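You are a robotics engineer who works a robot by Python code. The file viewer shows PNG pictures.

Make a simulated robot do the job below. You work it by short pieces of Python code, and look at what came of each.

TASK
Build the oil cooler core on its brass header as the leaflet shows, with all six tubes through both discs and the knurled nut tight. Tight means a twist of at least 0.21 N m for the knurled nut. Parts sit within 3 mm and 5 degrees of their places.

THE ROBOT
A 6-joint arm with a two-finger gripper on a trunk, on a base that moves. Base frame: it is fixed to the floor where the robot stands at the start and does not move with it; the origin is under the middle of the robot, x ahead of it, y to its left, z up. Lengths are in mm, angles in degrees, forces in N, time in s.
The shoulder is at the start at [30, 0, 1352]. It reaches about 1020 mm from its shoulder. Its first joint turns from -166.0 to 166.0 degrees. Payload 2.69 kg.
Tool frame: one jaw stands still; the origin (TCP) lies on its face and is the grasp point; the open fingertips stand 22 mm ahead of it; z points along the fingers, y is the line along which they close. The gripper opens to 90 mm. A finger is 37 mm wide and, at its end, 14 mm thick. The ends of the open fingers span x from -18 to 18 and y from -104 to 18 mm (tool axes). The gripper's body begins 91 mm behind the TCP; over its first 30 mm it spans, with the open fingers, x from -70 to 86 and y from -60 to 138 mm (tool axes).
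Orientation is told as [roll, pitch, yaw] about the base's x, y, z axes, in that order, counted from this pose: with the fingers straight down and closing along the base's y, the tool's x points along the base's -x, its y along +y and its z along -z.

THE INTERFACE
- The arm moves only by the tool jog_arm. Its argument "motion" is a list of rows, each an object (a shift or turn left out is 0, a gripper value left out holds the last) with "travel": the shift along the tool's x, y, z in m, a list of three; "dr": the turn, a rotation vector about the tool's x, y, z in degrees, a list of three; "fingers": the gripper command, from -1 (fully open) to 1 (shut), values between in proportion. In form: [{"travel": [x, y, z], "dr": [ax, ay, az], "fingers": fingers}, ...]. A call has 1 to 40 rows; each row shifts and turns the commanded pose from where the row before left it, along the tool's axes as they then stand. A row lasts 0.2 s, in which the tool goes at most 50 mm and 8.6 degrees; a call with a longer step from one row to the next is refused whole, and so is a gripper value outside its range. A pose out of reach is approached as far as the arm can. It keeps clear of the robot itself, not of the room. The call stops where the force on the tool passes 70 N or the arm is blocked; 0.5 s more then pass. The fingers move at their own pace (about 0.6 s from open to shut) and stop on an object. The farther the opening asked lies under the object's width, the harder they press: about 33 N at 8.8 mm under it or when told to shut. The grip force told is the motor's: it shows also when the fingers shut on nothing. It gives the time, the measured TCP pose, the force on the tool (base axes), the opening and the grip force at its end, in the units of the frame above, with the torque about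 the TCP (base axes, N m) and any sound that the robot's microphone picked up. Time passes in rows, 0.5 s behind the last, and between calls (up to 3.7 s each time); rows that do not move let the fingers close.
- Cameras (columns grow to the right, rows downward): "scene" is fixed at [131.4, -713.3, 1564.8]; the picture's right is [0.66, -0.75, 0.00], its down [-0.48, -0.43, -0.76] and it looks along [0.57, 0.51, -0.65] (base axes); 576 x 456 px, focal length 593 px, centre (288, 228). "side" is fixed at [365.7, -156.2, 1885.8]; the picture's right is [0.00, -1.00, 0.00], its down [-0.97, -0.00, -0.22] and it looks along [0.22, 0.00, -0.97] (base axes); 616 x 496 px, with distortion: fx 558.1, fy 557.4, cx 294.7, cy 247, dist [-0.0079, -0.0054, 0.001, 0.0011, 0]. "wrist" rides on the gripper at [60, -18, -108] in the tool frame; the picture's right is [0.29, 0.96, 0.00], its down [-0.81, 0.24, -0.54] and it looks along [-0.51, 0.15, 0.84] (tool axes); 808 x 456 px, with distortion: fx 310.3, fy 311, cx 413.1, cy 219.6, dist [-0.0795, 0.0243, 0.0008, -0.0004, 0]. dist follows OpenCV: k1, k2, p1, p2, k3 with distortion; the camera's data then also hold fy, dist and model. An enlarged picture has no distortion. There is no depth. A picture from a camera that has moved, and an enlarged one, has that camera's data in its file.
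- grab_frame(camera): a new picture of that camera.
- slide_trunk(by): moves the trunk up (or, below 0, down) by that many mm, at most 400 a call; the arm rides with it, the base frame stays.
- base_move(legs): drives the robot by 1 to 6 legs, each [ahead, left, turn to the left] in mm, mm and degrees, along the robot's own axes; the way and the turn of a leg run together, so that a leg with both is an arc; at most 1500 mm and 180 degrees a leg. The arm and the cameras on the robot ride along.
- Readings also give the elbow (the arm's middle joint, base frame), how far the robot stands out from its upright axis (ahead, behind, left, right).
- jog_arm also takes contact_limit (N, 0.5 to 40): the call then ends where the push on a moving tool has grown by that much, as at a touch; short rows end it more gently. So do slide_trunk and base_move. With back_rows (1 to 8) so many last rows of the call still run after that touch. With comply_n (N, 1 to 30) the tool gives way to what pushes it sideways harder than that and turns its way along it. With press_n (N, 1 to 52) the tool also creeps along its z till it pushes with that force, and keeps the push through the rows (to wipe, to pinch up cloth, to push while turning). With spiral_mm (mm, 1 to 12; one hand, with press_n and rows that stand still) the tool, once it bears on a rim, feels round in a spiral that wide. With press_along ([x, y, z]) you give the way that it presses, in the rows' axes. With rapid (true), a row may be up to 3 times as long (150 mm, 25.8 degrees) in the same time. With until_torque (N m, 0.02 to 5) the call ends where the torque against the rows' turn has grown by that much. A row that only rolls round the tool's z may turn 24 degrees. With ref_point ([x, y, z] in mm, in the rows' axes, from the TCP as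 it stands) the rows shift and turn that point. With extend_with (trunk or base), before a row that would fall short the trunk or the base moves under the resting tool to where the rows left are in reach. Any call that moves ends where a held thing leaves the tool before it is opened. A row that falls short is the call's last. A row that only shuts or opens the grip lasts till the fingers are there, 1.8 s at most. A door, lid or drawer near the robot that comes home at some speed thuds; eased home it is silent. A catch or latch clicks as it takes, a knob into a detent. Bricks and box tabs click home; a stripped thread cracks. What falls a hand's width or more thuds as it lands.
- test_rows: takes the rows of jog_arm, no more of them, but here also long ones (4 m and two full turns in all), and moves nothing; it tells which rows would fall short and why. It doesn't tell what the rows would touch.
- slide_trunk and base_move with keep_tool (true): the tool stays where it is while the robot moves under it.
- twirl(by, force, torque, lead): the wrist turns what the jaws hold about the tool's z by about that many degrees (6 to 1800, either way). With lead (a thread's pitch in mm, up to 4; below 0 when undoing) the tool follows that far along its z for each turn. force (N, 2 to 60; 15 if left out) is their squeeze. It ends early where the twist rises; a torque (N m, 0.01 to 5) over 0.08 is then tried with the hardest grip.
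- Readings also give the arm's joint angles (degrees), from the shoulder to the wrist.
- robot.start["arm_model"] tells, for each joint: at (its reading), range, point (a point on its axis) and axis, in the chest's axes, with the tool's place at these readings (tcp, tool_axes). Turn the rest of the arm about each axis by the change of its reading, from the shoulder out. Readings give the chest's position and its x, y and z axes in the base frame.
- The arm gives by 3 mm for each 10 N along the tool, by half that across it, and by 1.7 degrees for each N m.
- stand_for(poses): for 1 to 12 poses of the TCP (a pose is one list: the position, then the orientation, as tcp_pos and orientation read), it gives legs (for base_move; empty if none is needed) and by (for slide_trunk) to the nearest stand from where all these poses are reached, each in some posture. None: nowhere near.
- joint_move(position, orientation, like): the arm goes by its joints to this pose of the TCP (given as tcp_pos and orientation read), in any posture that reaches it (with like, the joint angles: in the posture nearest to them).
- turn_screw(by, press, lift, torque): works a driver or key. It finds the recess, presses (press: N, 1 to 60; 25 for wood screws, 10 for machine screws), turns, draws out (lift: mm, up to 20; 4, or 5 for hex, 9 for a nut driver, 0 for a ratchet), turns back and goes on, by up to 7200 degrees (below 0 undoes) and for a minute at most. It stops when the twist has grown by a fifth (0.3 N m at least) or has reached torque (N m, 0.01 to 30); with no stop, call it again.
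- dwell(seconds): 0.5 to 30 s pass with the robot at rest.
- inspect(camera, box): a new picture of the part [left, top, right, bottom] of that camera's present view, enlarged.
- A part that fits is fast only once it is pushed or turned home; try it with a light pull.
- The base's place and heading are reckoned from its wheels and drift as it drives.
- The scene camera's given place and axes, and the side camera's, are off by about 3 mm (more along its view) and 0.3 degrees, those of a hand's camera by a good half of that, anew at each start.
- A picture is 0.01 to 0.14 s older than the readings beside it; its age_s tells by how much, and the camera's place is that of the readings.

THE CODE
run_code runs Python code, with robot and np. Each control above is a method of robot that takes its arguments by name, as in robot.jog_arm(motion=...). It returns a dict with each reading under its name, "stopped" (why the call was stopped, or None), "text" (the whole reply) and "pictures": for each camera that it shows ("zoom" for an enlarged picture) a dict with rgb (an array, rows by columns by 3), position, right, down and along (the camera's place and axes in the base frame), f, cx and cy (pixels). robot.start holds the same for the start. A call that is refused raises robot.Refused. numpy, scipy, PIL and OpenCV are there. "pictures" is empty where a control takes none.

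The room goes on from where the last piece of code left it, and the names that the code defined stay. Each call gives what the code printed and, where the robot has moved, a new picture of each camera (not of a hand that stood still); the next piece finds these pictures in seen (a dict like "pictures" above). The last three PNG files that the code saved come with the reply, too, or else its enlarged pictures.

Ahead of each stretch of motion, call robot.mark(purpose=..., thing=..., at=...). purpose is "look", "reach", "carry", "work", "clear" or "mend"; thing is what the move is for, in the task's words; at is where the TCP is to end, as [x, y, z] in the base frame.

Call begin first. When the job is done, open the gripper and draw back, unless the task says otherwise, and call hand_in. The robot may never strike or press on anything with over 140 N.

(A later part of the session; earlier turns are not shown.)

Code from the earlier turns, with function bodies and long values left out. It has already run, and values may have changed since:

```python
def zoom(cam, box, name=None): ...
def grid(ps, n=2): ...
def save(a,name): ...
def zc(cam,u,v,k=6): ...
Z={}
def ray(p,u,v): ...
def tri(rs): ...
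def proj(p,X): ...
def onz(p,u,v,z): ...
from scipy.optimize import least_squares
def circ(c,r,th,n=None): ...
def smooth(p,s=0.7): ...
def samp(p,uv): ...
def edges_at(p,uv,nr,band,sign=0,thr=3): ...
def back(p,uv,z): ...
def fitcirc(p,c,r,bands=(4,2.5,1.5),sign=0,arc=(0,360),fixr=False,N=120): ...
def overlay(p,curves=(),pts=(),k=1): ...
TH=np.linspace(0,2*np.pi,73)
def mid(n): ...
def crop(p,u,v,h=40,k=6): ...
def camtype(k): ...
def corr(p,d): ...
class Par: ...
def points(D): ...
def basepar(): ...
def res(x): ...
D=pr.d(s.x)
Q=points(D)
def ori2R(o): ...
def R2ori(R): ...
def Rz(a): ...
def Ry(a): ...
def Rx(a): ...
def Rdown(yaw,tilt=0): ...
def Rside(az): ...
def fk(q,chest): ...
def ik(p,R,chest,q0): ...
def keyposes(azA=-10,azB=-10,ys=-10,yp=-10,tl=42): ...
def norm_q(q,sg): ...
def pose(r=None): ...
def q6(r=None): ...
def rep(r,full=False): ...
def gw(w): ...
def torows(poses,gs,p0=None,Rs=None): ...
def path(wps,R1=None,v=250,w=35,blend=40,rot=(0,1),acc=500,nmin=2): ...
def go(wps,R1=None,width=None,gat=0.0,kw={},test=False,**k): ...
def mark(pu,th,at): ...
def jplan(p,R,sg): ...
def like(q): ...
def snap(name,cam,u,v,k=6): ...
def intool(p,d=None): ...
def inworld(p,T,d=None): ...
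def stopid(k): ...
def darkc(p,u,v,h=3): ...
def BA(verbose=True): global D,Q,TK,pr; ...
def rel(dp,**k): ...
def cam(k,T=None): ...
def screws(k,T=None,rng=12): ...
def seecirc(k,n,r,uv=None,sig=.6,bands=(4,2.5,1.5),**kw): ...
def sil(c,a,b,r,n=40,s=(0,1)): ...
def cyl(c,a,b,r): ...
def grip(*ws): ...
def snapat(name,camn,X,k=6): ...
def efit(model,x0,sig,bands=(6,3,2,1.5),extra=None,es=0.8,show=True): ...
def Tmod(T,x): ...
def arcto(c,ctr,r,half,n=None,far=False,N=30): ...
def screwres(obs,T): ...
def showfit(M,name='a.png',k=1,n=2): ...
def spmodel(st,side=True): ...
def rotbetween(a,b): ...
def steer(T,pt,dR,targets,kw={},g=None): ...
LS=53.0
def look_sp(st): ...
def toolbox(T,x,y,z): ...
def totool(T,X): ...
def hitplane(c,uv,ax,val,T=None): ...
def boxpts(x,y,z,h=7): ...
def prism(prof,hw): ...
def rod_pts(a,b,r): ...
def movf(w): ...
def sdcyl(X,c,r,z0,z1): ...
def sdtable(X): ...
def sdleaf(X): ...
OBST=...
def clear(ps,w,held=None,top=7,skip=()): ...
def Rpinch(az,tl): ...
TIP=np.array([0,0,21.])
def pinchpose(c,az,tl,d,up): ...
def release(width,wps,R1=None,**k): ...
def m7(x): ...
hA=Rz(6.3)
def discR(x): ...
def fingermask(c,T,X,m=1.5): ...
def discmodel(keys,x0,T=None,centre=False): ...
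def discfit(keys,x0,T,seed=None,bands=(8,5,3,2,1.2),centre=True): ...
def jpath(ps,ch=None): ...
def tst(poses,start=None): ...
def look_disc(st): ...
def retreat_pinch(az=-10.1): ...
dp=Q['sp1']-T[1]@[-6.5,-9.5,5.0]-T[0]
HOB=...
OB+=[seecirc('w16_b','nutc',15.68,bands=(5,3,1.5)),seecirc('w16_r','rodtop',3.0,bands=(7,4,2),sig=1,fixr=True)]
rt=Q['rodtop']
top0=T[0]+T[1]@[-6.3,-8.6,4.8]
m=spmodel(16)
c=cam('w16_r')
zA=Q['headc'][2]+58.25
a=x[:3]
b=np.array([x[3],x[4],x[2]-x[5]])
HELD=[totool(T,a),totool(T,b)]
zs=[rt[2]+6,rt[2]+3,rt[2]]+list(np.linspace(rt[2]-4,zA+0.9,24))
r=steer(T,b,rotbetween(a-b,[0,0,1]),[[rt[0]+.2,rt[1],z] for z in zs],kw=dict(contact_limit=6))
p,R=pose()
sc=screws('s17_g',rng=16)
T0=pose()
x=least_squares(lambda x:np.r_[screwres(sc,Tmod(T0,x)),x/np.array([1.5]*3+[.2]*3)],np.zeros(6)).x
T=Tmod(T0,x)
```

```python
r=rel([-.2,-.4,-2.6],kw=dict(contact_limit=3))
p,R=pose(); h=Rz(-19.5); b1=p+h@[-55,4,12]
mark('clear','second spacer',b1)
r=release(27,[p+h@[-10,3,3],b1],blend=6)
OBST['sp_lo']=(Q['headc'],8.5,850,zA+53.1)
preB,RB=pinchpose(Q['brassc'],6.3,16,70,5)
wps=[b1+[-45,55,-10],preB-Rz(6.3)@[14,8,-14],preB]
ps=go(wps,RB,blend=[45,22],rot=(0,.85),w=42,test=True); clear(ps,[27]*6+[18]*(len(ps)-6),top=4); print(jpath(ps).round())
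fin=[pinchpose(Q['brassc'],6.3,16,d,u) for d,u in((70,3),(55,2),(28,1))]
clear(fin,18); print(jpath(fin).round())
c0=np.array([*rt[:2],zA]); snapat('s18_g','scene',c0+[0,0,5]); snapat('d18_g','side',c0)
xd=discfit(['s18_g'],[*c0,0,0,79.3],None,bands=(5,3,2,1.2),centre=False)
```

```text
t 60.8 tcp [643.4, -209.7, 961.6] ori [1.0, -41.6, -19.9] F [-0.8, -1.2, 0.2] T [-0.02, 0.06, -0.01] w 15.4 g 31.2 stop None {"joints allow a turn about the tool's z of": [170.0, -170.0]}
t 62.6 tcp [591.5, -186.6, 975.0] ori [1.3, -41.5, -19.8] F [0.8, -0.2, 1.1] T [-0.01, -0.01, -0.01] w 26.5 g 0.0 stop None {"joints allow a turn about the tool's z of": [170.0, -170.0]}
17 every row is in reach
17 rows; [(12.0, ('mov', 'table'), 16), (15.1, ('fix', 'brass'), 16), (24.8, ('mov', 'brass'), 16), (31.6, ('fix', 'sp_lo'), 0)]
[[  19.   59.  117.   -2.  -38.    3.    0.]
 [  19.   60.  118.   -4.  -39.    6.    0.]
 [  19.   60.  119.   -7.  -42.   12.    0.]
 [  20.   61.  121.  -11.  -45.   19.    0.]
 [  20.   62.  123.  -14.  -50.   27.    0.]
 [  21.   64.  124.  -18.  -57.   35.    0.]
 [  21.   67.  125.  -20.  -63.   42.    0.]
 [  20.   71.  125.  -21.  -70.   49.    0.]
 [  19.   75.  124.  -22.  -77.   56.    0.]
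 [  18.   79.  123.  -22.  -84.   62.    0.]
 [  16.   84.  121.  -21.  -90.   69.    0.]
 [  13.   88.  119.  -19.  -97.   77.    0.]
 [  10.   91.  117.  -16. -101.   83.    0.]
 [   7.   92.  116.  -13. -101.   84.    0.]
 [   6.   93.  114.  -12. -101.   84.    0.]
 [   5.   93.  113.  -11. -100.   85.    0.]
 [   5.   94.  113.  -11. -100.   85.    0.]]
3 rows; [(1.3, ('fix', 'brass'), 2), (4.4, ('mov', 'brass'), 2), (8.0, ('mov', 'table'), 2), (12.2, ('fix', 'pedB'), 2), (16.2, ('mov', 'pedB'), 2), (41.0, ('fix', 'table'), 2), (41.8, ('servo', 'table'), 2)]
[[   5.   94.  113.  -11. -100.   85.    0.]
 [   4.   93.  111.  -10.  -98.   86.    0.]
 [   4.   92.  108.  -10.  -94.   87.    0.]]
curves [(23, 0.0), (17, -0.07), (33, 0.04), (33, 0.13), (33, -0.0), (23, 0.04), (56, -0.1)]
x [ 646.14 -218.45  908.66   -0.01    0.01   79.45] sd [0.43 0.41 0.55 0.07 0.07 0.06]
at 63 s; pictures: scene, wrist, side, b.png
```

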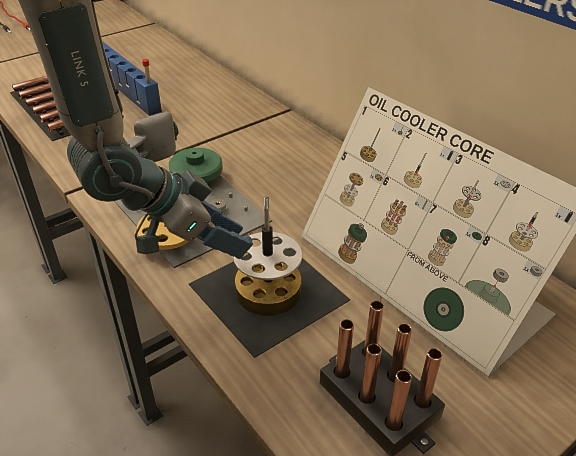

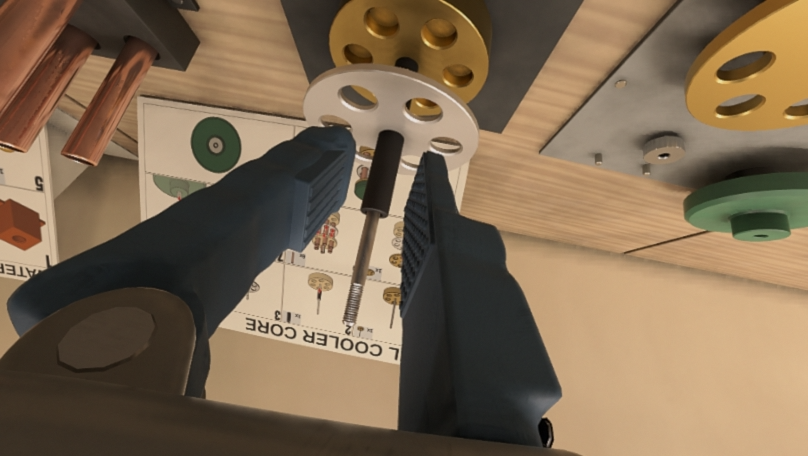

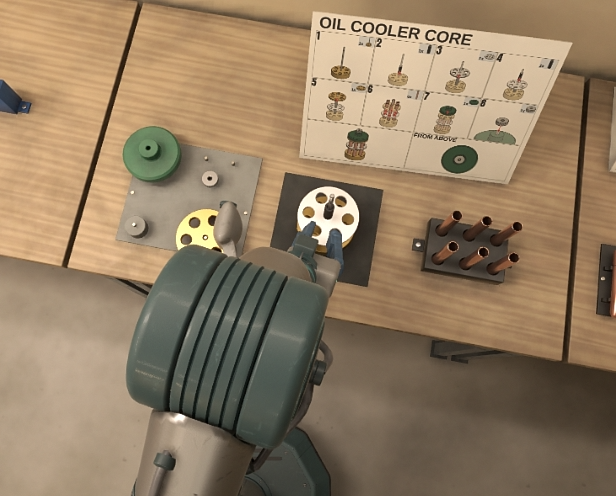

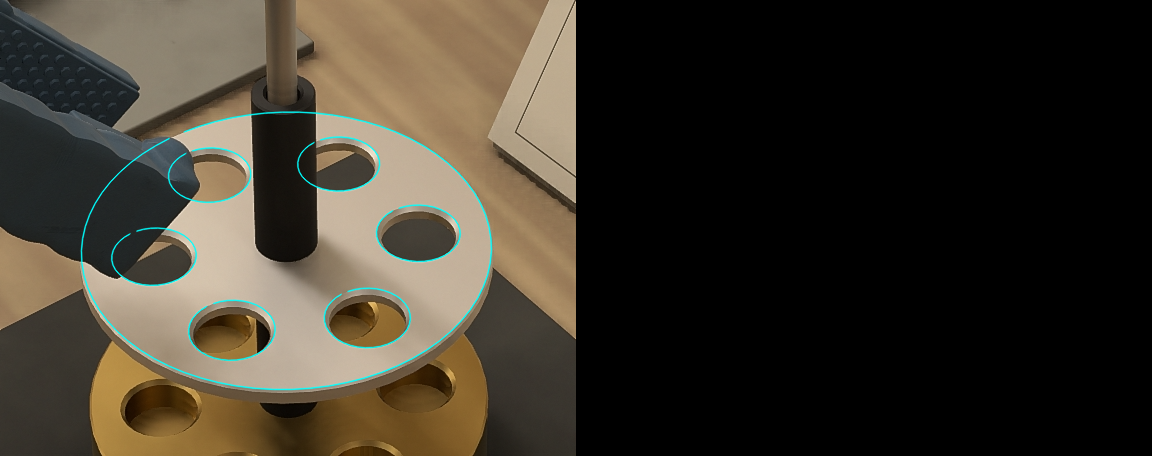

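```python
mark('reach','brass disc',fin[-1][0])
r=go(wps,RB,blend=[45,22],rot=(0,.85),w=42,width=18,gat=.2)
p,R=pose()
snapat('w19_a','wrist',Q['brassc']-[20,0,0],1.7); snapat('w19_b','wrist',Q['headc']+[0,0,60],2.5); snapat('s19_g','scene',p); snapat('d19_g','side',p+[15,0,0])
for k in Z: smooth(Z[k])
T0=pose(); COR=np.array([-16.88,9.78,21.81]); CORL=np.array([15.66,9.78,22.1])
def m19(x):
    T=Tmod(T0,x); a=cam('w19_a',T); d=cam('d19_g'); s_=cam('s19_g')
    W=lambda A,B:T[0]+np.linspace(A,B,12)@T[1].T
    return [(a,arcto(a,Q['brassc']-[0,0,10.3],55.6,(-60,45),N=60)),(a,arcto(a,Q['brassc']-[0,0,.1],55.7,(-135,-78)))]+[(a,X) for X in sil(a,Q['brassc']-[0,0,23],Q['brassc']-[0,0,31],19.86,n=15)]+[(a,X) for X in sil(a,Q['capc']-[0,0,2],Q['capc']-[0,0,12],18.6,n=15)]
x=efit(m19,np.zeros(6),[1.5]*3+[.15]*3,bands=(9,6,3,1.5)); T=Tmod(T0,x); showfit(m19(x))
print('tip rel disc',Rz(-6.3)@(T[0]+T[1]@TIP-Q['brassc']))
save(grid([overlay(cam(k),pts=[proj(cam(k),T[0]+np.array([COR,CORL])@T[1].T)],k=1.5) for k in('s19_g','d19_g')]),'b.png')
```

```text
t 67.0 tcp [530.4, 1.0, 868.4] ori [73.9, -0.3, -84.0] F [0.4, 0.1, -0.9] T [0.01, 0.0, 0.01] w 17.3 g 0.0 stop None {"joints allow a turn about the tool's z of": [80.0, -250.0]}
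curves [(60, 0.02), (19, 0.01), (15, -0.38), (15, 0.01), (0, None), (15, -0.01)]
x [-1.73  0.11 -1.44  0.11 -0.01 -0.  ] sd [0.37 0.15 0.13 0.07 0.09 0.05]
tip rel disc [-69.65  -0.75   3.13]
at 67 s; pictures: scene, wrist, side, a.png, b.png
```

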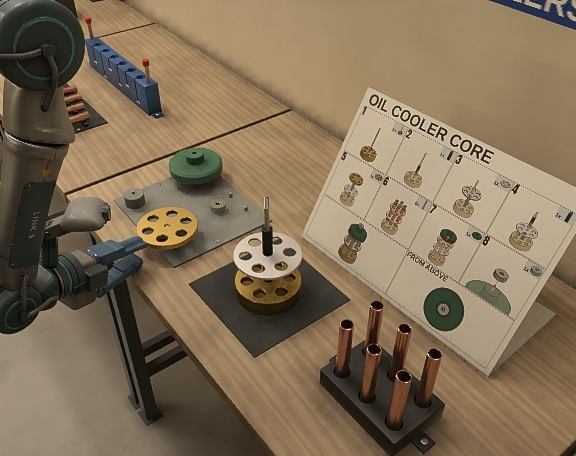

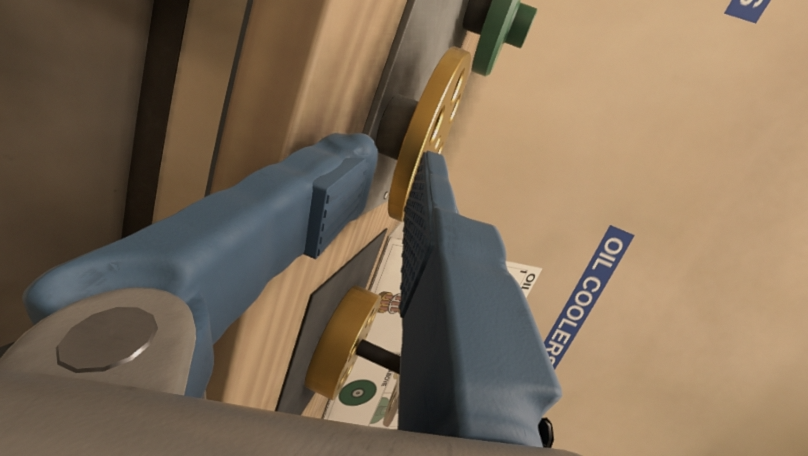

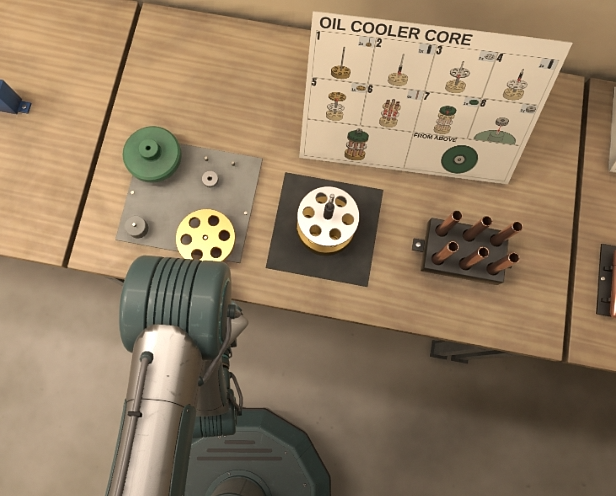

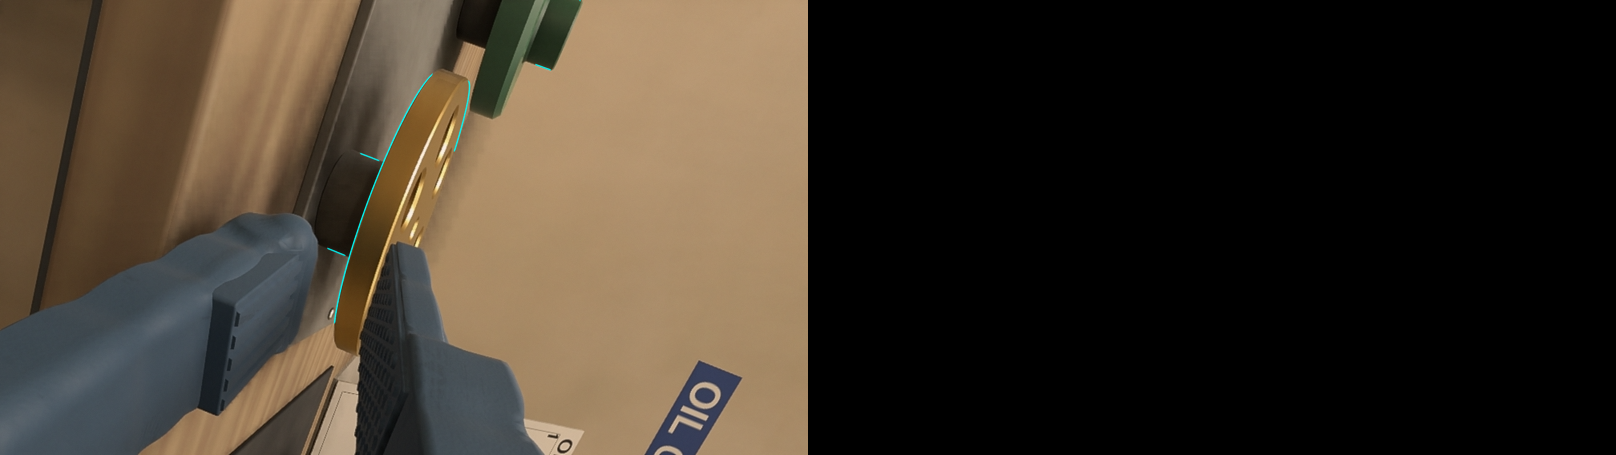

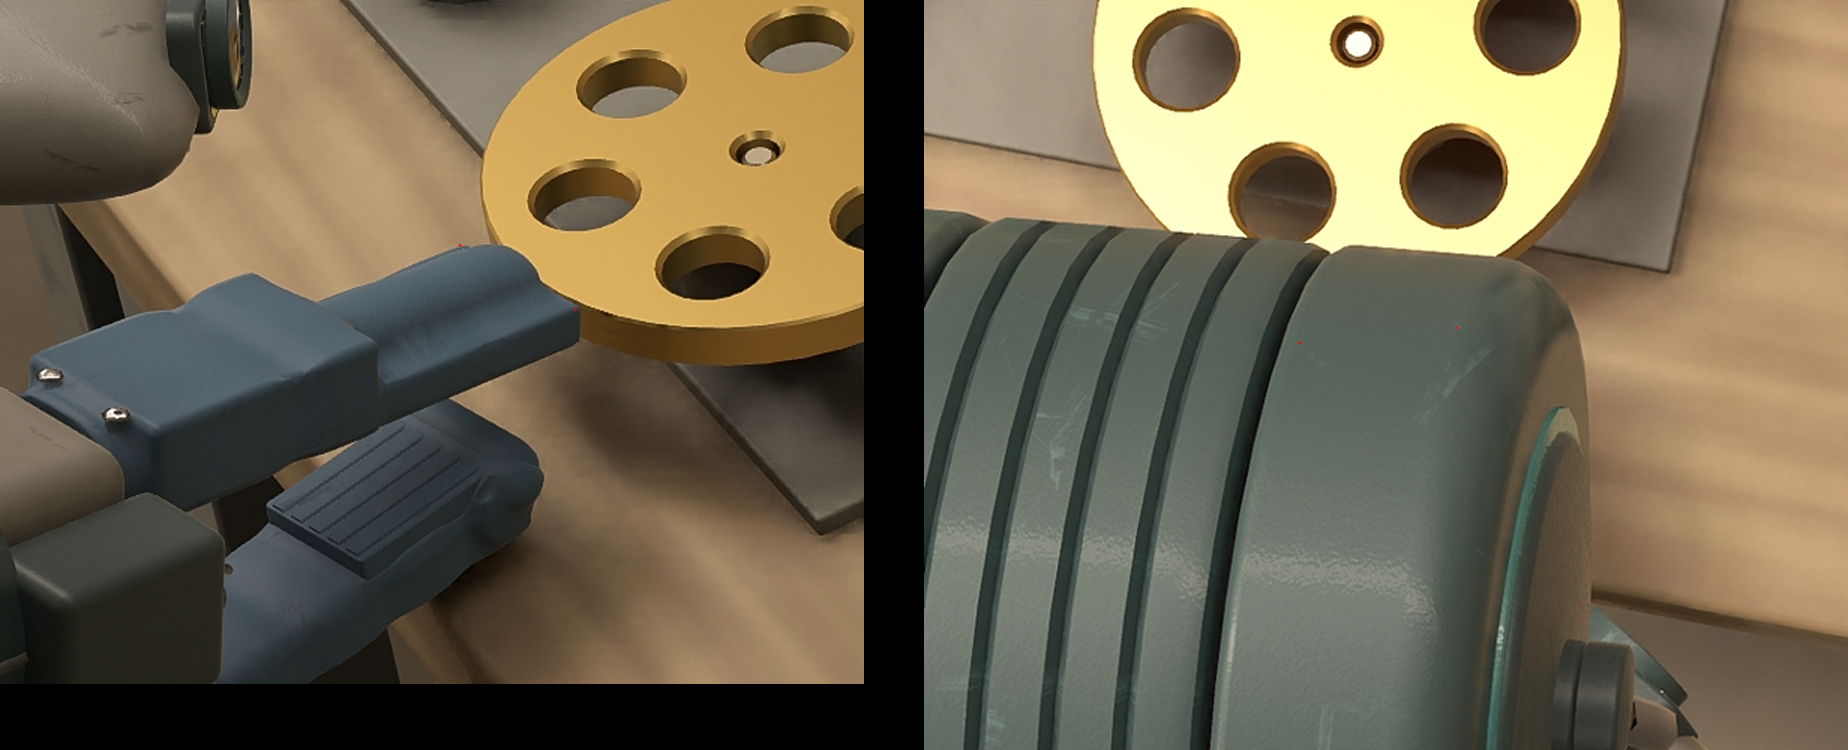

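```python
tip=T[0]+T[1]@TIP
r=steer(T,tip,Rpinch(6.3,16)@T[1].T,[Q['brassc']+hA@[-d,0,u] for d,u in ((66,2.8),(61,2.4),(56,2.2),(51,2.2),(46,2.1),(41,2.0),(36,1.9),(31,1.8),(26,1.7),(22,1.5))],kw=dict(contact_limit=4))
if r['stopped'] is None:
    r=grip(12,0)
snapat('w20_a','wrist',Q['brassc']-[20,0,0],1.7); snapat('s20_g','scene',Q['brassc']-[25,0,0]); snapat('d20_g','side',Q['brassc']-[15,0,0])
save(grid([Z[k]['rgb'] for k in ('w20_a','s20_g','d20_g')]),'a.png')
```

```text
t 70.6 tcp [576.0, 6.8, 866.5] ori [74.3, 0.1, -83.6] F [1.3, 0.0, 1.5] T [-0.03, -0.06, -0.01] w 17.3 g 0.0 stop stopped in row 10: the force on the tool changed by as much as was asked; the commanded pose now lies on the row's line, as far along as the tool got {"joints allow a turn about the tool's z of": [80.0, -260.0], 'stopped in row 10': "the force on the tool changed by as much as was asked; the commanded pose now lies on the row's line, as far along as the tool got"}
at 71 s; pictures: scene, wrist, side, a.png
```

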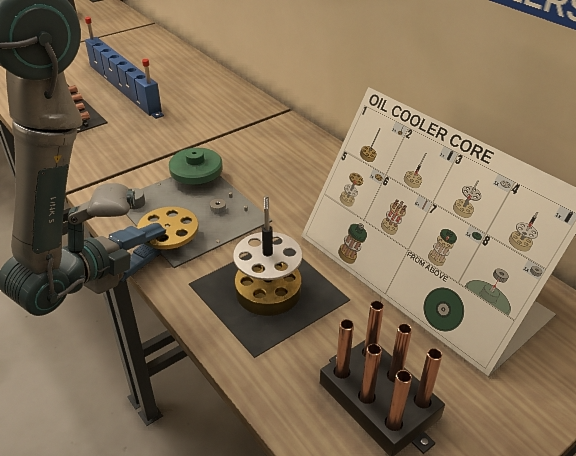

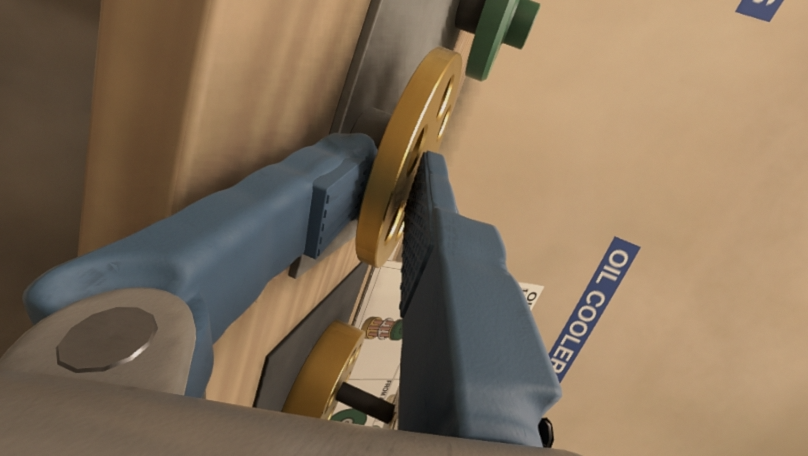

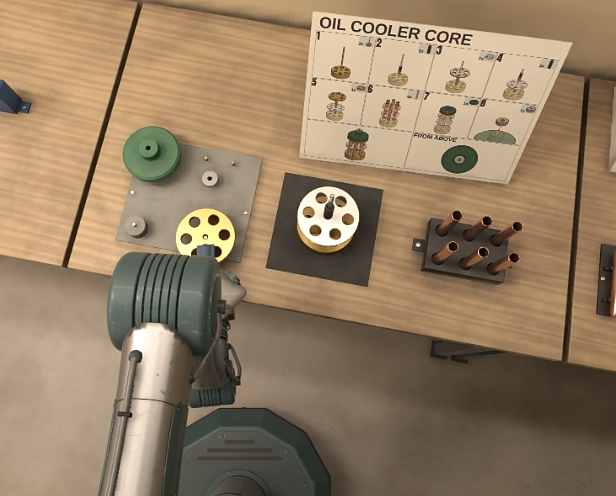

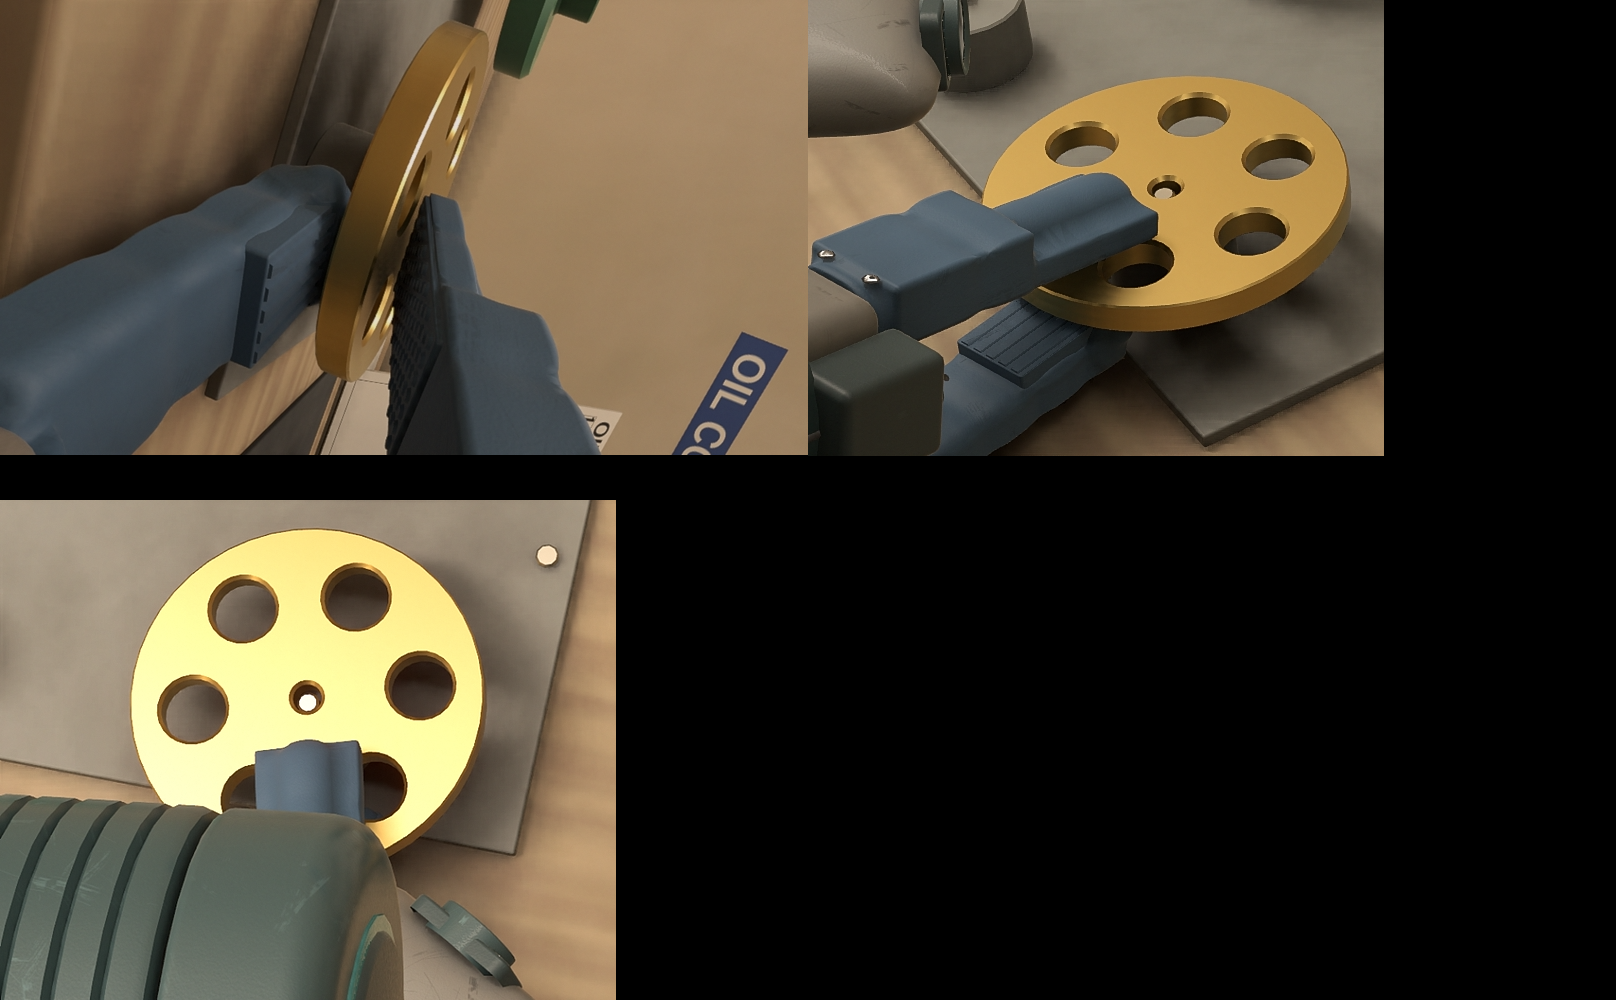

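```python
p,R=pose(); tip=p+R@TIP; Pc,Rc=p,R
r=grip(12,0)
ps=[]
for f_,u,tl in((0.3,3,15.5),(1,8,14.5),(1.5,14,13.5),(1.5,21,12.5),(2,29,11.5),(4,37,10.5),(7,43,10)):
    Rn=Rpinch(6.3,tl); ps.append((tip+hA@[f_,0,u]-Rn@TIP,Rn))
mark('carry','brass disc',Q['headc']+Rz(-10.7)@[-44,0,121.7])
rows=torows(ps,[None]*len(ps),Pc,Rc); print(robot.test_rows(motion=rows)['text'])
r=rep(robot.jog_arm(motion=rows))
p,R=pose(); cT=np.array([0,-2,44.]); keys,c0=look_disc(21)
save(grid([Z[k]['rgb'] for k in keys+['w21_a']]),'a.png')
```

```text
t 71.7 tcp [576.6, 6.8, 868.4] ori [75.3, 0.0, -83.5] F [-2.2, 0.2, 7.8] T [0.14, -0.66, -0.03] w 13.3 g 29.0 stop None {'mean force': [0.27, 0.12, 4.97], "joints allow a turn about the tool's z of": [80.0, -260.0]}
every row is in reach
t 73.5 tcp [584.0, 9.8, 905.7] ori [79.5, -0.3, -83.7] F [0.3, -0.7, -6.5] T [-0.02, 0.26, 0.01] w 10.0 g 32.8 stop None {"joints allow a turn about the tool's z of": [80.0, -260.0]}
at 73 s; pictures: scene, wrist, side, a.png
```

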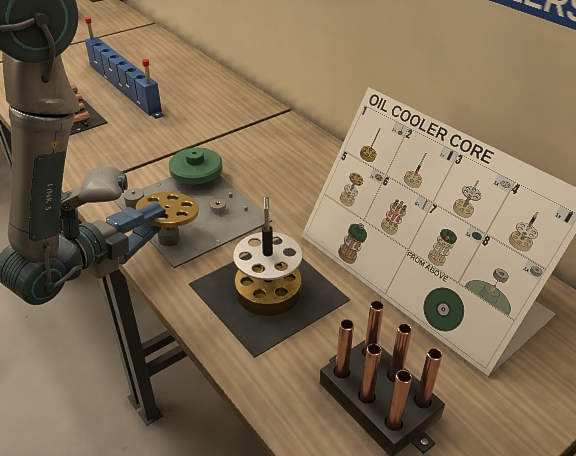

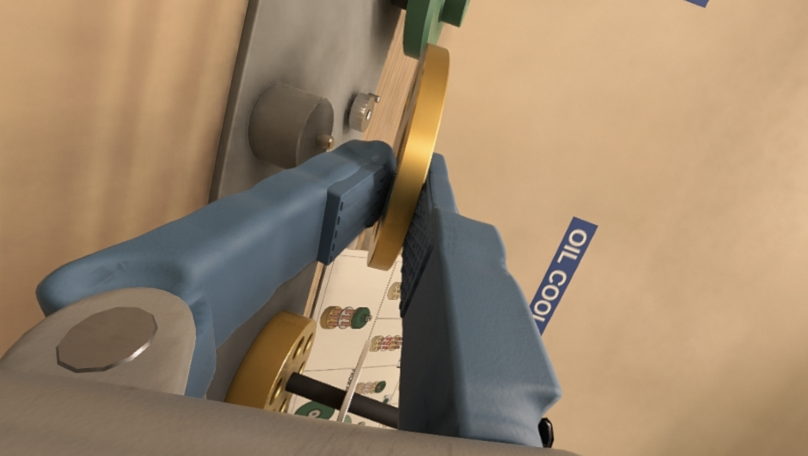

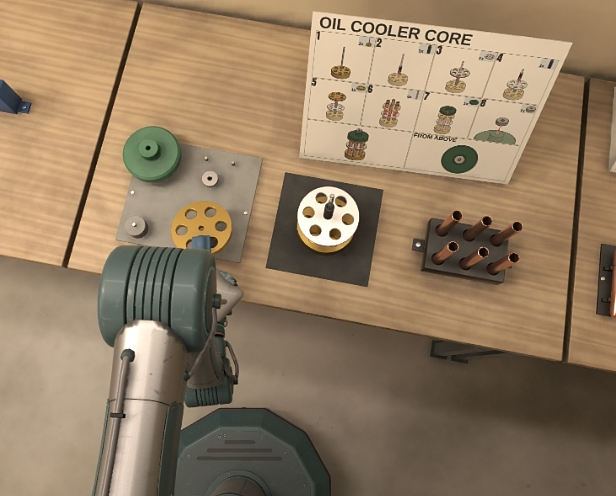

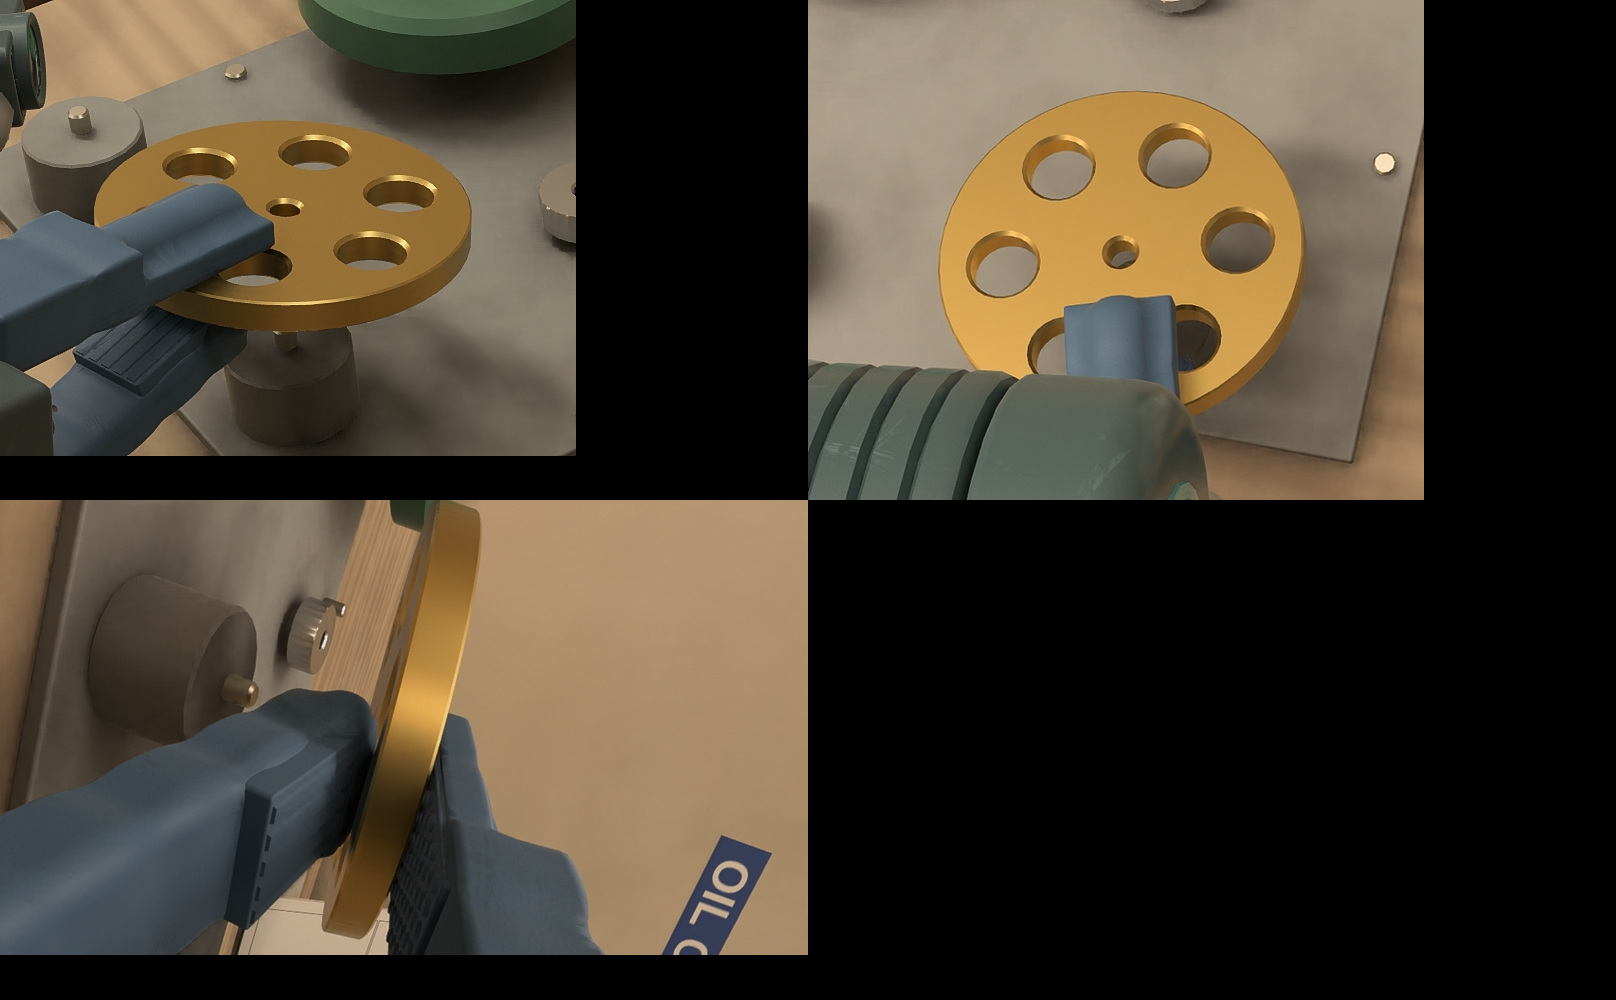

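```python
T=pose()
xd=discfit(keys,[0,0,0,-1.2,11,96.2],T,seed=[(285,207),(1121-808,252)])
Rd=discR(xd); dR=Rz(D['head'][3])@Rd.T; cT=totool(T,xd[:3]); print('centre in tool',cT,'normal in tool',T[1].T@Rd[:,2])
rt=Q['rodtop']; R1=dR@T[1]; tgt=rt+[0,0,10.3+10]-R1@cT
HD=np.r_[circ(cT,56,TH,[0,1,0]),circ(cT-[0,10.3,0],56,TH,[0,1,0]),circ(cT-[0,10.3,0],28,TH,[0,1,0])]
OBST.pop('brass',None)
wp=[T[0]+[45,-45,145],tgt+[25,70,24],tgt]
ps=path(wp,R1,blend=[80,50],v=180); t=tst(ps+[(tgt-[0,0,k],R1) for k in (20,40,60,75)]); print(t); clear(ps,10,HD,top=3); print(jpath(ps)[:,4].round())
if t.startswith('every') and abs(cT[2]-44)<4:
    r=go(wp,R1,blend=[80,50],v=180)
    keys,c0=look_disc(22); T=pose()
    xd=discfit(keys,[*c0,0,0,79.3],T,bands=(10,7,4,2,1.2))
    print('off',xd[:3]-rt,xd[3:5],xd[5]-D['head'][3])
```

```text
curves [(30, 0.14), (20, -0.02), (33, 0.08), (34, -0.0), (33, 0.08), (54, -0.14), (22, 0.14), (36, 0.07), (11, -0.04), (16, -0.03), (36, -0.03), (36, 0.04), (35, 0.04), (52, 0.23), (24, 0.21)]
x [626.29  13.28 896.56  -1.53  10.4   95.98] sd [0.03 0.03 0.04 0.04 0.05 0.04]
centre in tool [-1.13 -1.26 43.37] normal in tool [0. 1. 0.]
every row is in reach
13 rows; [(16.5, ('held', 'rod'), 10), (21.6, ('mov', 'rod'), 10), (28.5, ('fix', 'rod'), 12)]
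[-99. -99. -99. -99. -98. -97. -96. -96. -97. -98. -99. -99. -99.]
t 77.2 tcp [601.3, -212.6, 1048.2] ori [90.2, 0.7, -100.5] F [0.1, -0.1, -6.3] T [0.02, 0.27, -0.02] w 9.6 g 32.4 stop None {"joints allow a turn about the tool's z of": [80.0, -260.0]}
curves [(35, 0.06), (19, -0.05), (35, 0.13), (35, 0.16), (35, 0.15), (55, -0.23), (23, 0.16), (34, -0.01), (17, -0.19), (19, -0.04), (35, 0.01), (36, 0.04), (34, 0.03), (57, -0.26), (24, 0.21)]
x [ 644.44 -220.54 1045.77    0.43   -0.28   79.18] sd [0.02 0.02 0.03 0.04 0.05 0.03]
off [-1.4  -2.24 19.66] [ 0.43 -0.28] -0.12252013434932962
at 77 s; pictures: scene, wrist, side, b.png
```

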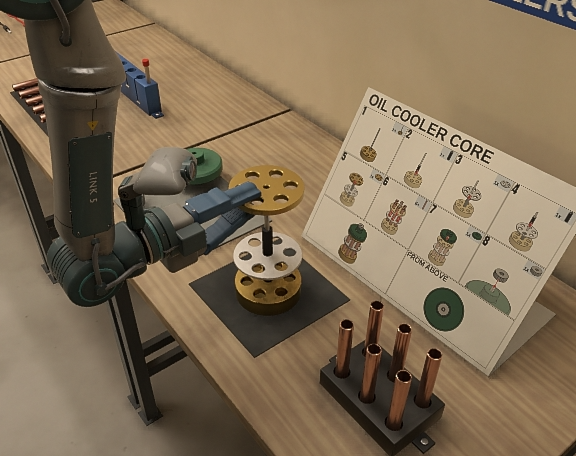

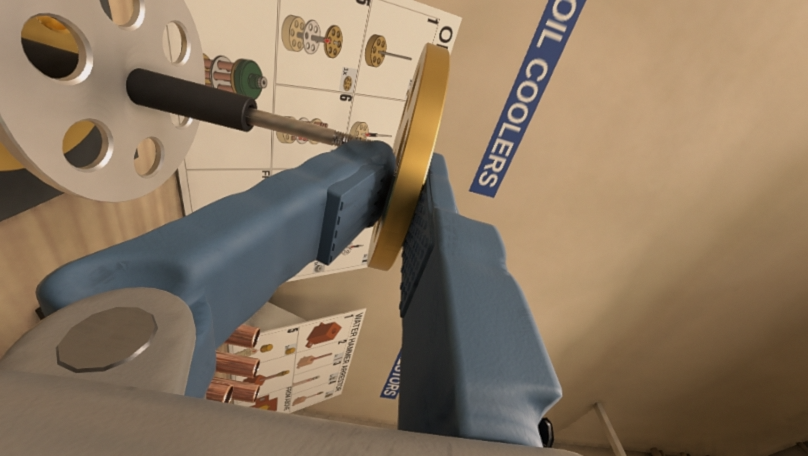

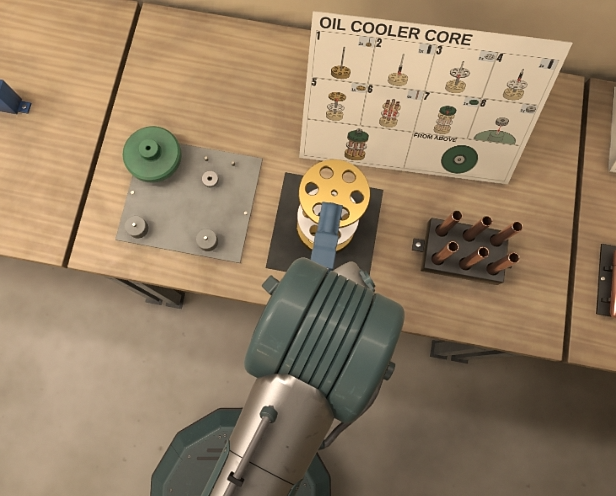

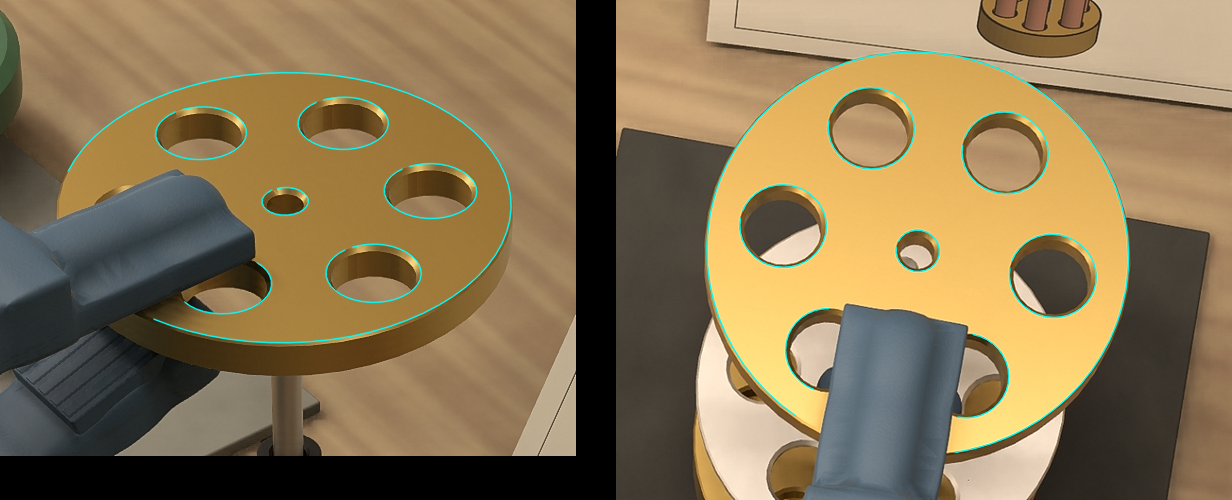

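```python
zB=zA+53.05+10.35; PH=D['head'][3]+0.05
dR=Rz(PH)@discR(xd).T
zs=[rt[2]+17,rt[2]+14,rt[2]+11,rt[2]+8,rt[2]+5]+list(np.linspace(rt[2]+1,zB+5,11))
r=steer(T,xd[:3],dR,[[*rt[:2],z] for z in zs],kw=dict(contact_limit=5))
keys,c0=look_disc(23); T=pose()
xd=discfit(keys,[*c0,0,0,79.3],T,bands=(10,7,4,2,1.2),centre=False)
print('off',xd[:3]-[*rt[:2],zB],xd[3:5],xd[5]-D['head'][3])
```

```text
t 80.9 tcp [603.6, -209.7, 979.7] ori [89.9, -0.1, -100.3] F [0.5, 0.0, -6.6] T [0.03, 0.25, -0.01] w 9.6 g 32.2 stop None {"joints allow a turn about the tool's z of": [80.0, -260.0]}
curves [(35, 0.17), (19, -0.08), (33, -0.02), (35, 0.04), (32, 0.03), (54, -0.1), (35, 0.03), (17, -0.15), (19, 0.03), (36, 0.04), (36, -0.02), (35, 0.03), (56, -0.15)]
x [ 646.43 -217.82  977.95   -0.16    0.16   79.5 ] sd [0.03 0.02 0.04 0.05 0.05 0.03]
off [0.59 0.48 5.31] [-0.16  0.16] 0.20264858789136042
at 81 s; pictures: scene, wrist, side, b.png
```

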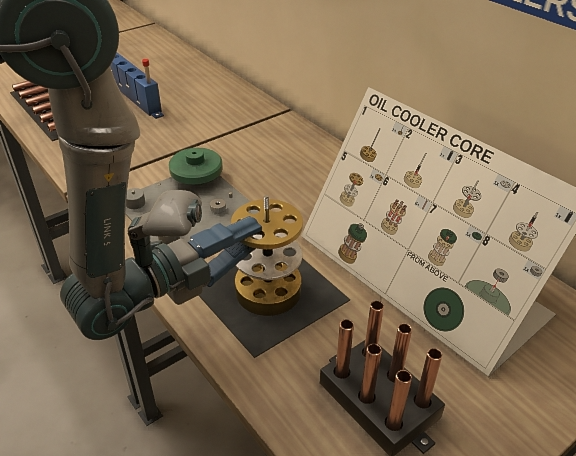

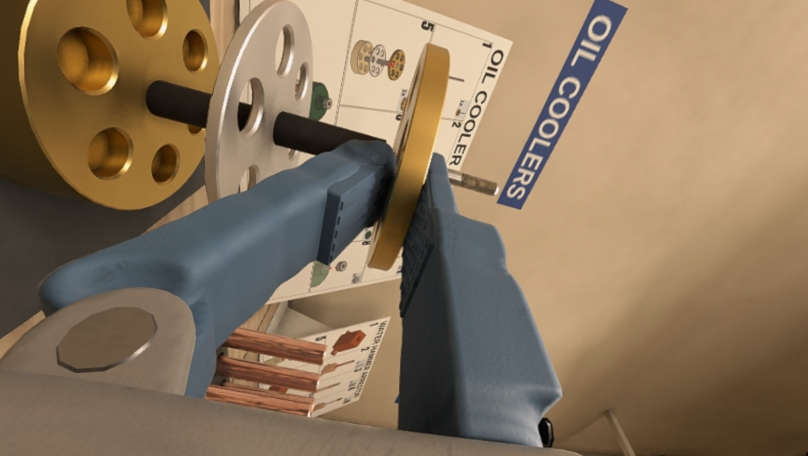

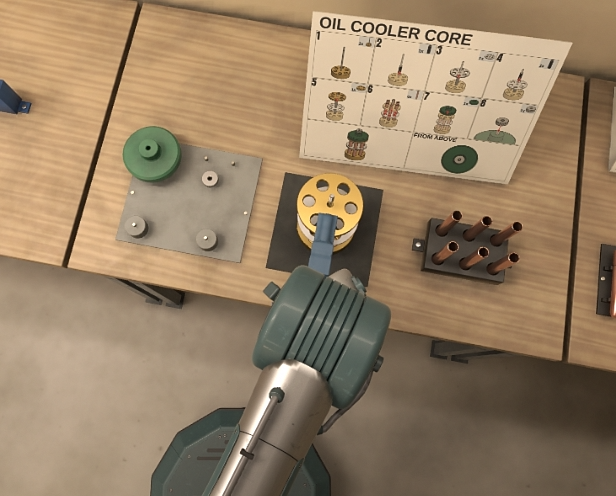

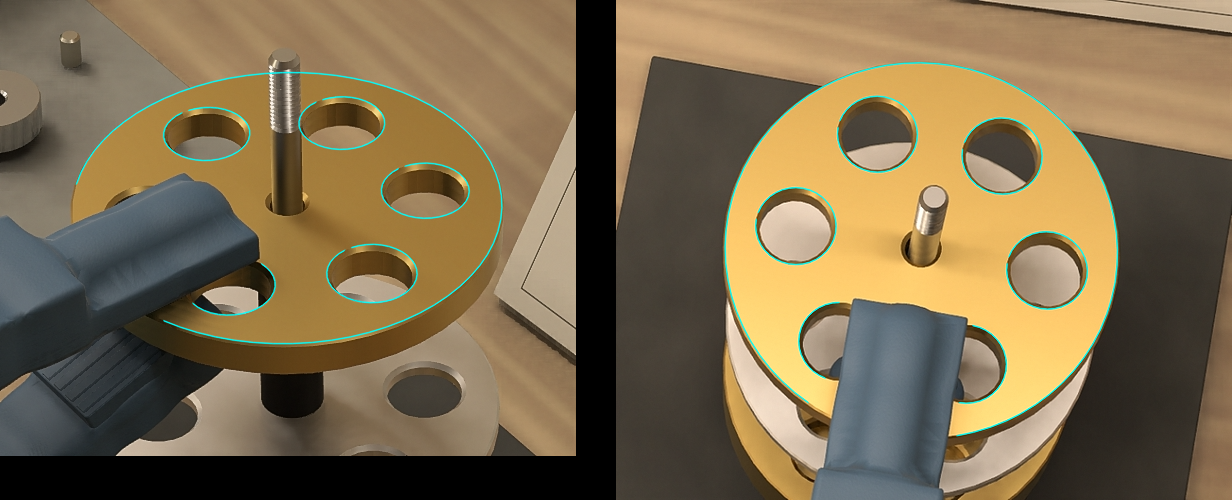

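```python
r=steer(T,xd[:3],Rz(PH)@discR(xd).T,[[*rt[:2],zB+z] for z in (3.2,1.5,0.5,-0.3,-1.0)],kw=dict(contact_limit=7))
keys,c0=look_disc(24); T=pose()
xd=discfit(keys,[*c0,0,0,79.3],T,bands=(10,7,4,2,1.2),centre=False)
print('off',xd[:3]-[*rt[:2],zB],xd[3:5],xd[5]-D['head'][3])
OBST['brass']=(Q['headc'],56,zB-10.35,zB)
def retreat_pinch(az=-10.3):
    p,R=pose(); tip=p+R@TIP; h=Rz(az); ps=[]
    for b,u,tl in((0,2,0.5),(3,4,2),(12,5,4),(27,6,7),(43,8,11),(55,12,15)):
        Rn=h@Ry(tl)@h.T@R; ps.append((tip+h@[-b,0,u]-Rn@TIP,Rn))
    return ps
ps=retreat_pinch(); print(tst(ps)); clear([(T[0]-[0,0,1.5],T[1])]+[(a-[0,0,1.5],b) for a,b in ps],24,top=5)
```

```text
t 82.4 tcp [603.3, -210.1, 973.9] ori [90.2, 0.1, -100.3] F [0.6, 0.5, -3.3] T [0.03, 0.13, 0.01] w 9.6 g 33.0 stop None {"joints allow a turn about the tool's z of": [80.0, -260.0]}
curves [(34, 0.07), (20, -0.1), (33, 0.02), (34, 0.03), (29, 0.09), (53, -0.11), (36, 0.02), (17, -0.12), (19, -0.05), (36, -0.04), (35, 0.03), (33, -0.0), (57, -0.14)]
x [ 645.77 -218.15  972.43   -0.07   -0.22   79.45] sd [0.03 0.02 0.04 0.05 0.05 0.03]
off [-0.07  0.15 -0.21] [-0.07 -0.22] 0.15341038113376726
every row is in reach
7 rows; [(-0.3, ('fix', 'brass'), 0), (7.8, ('mov', 'brass'), 4), (14.8, ('mov', 'alu'), 0), (16.5, ('mov', 'sp_lo'), 0), (17.1, ('fix', 'sp_lo'), 0)]
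at 82 s; pictures: scene, wrist, side, b.png
```

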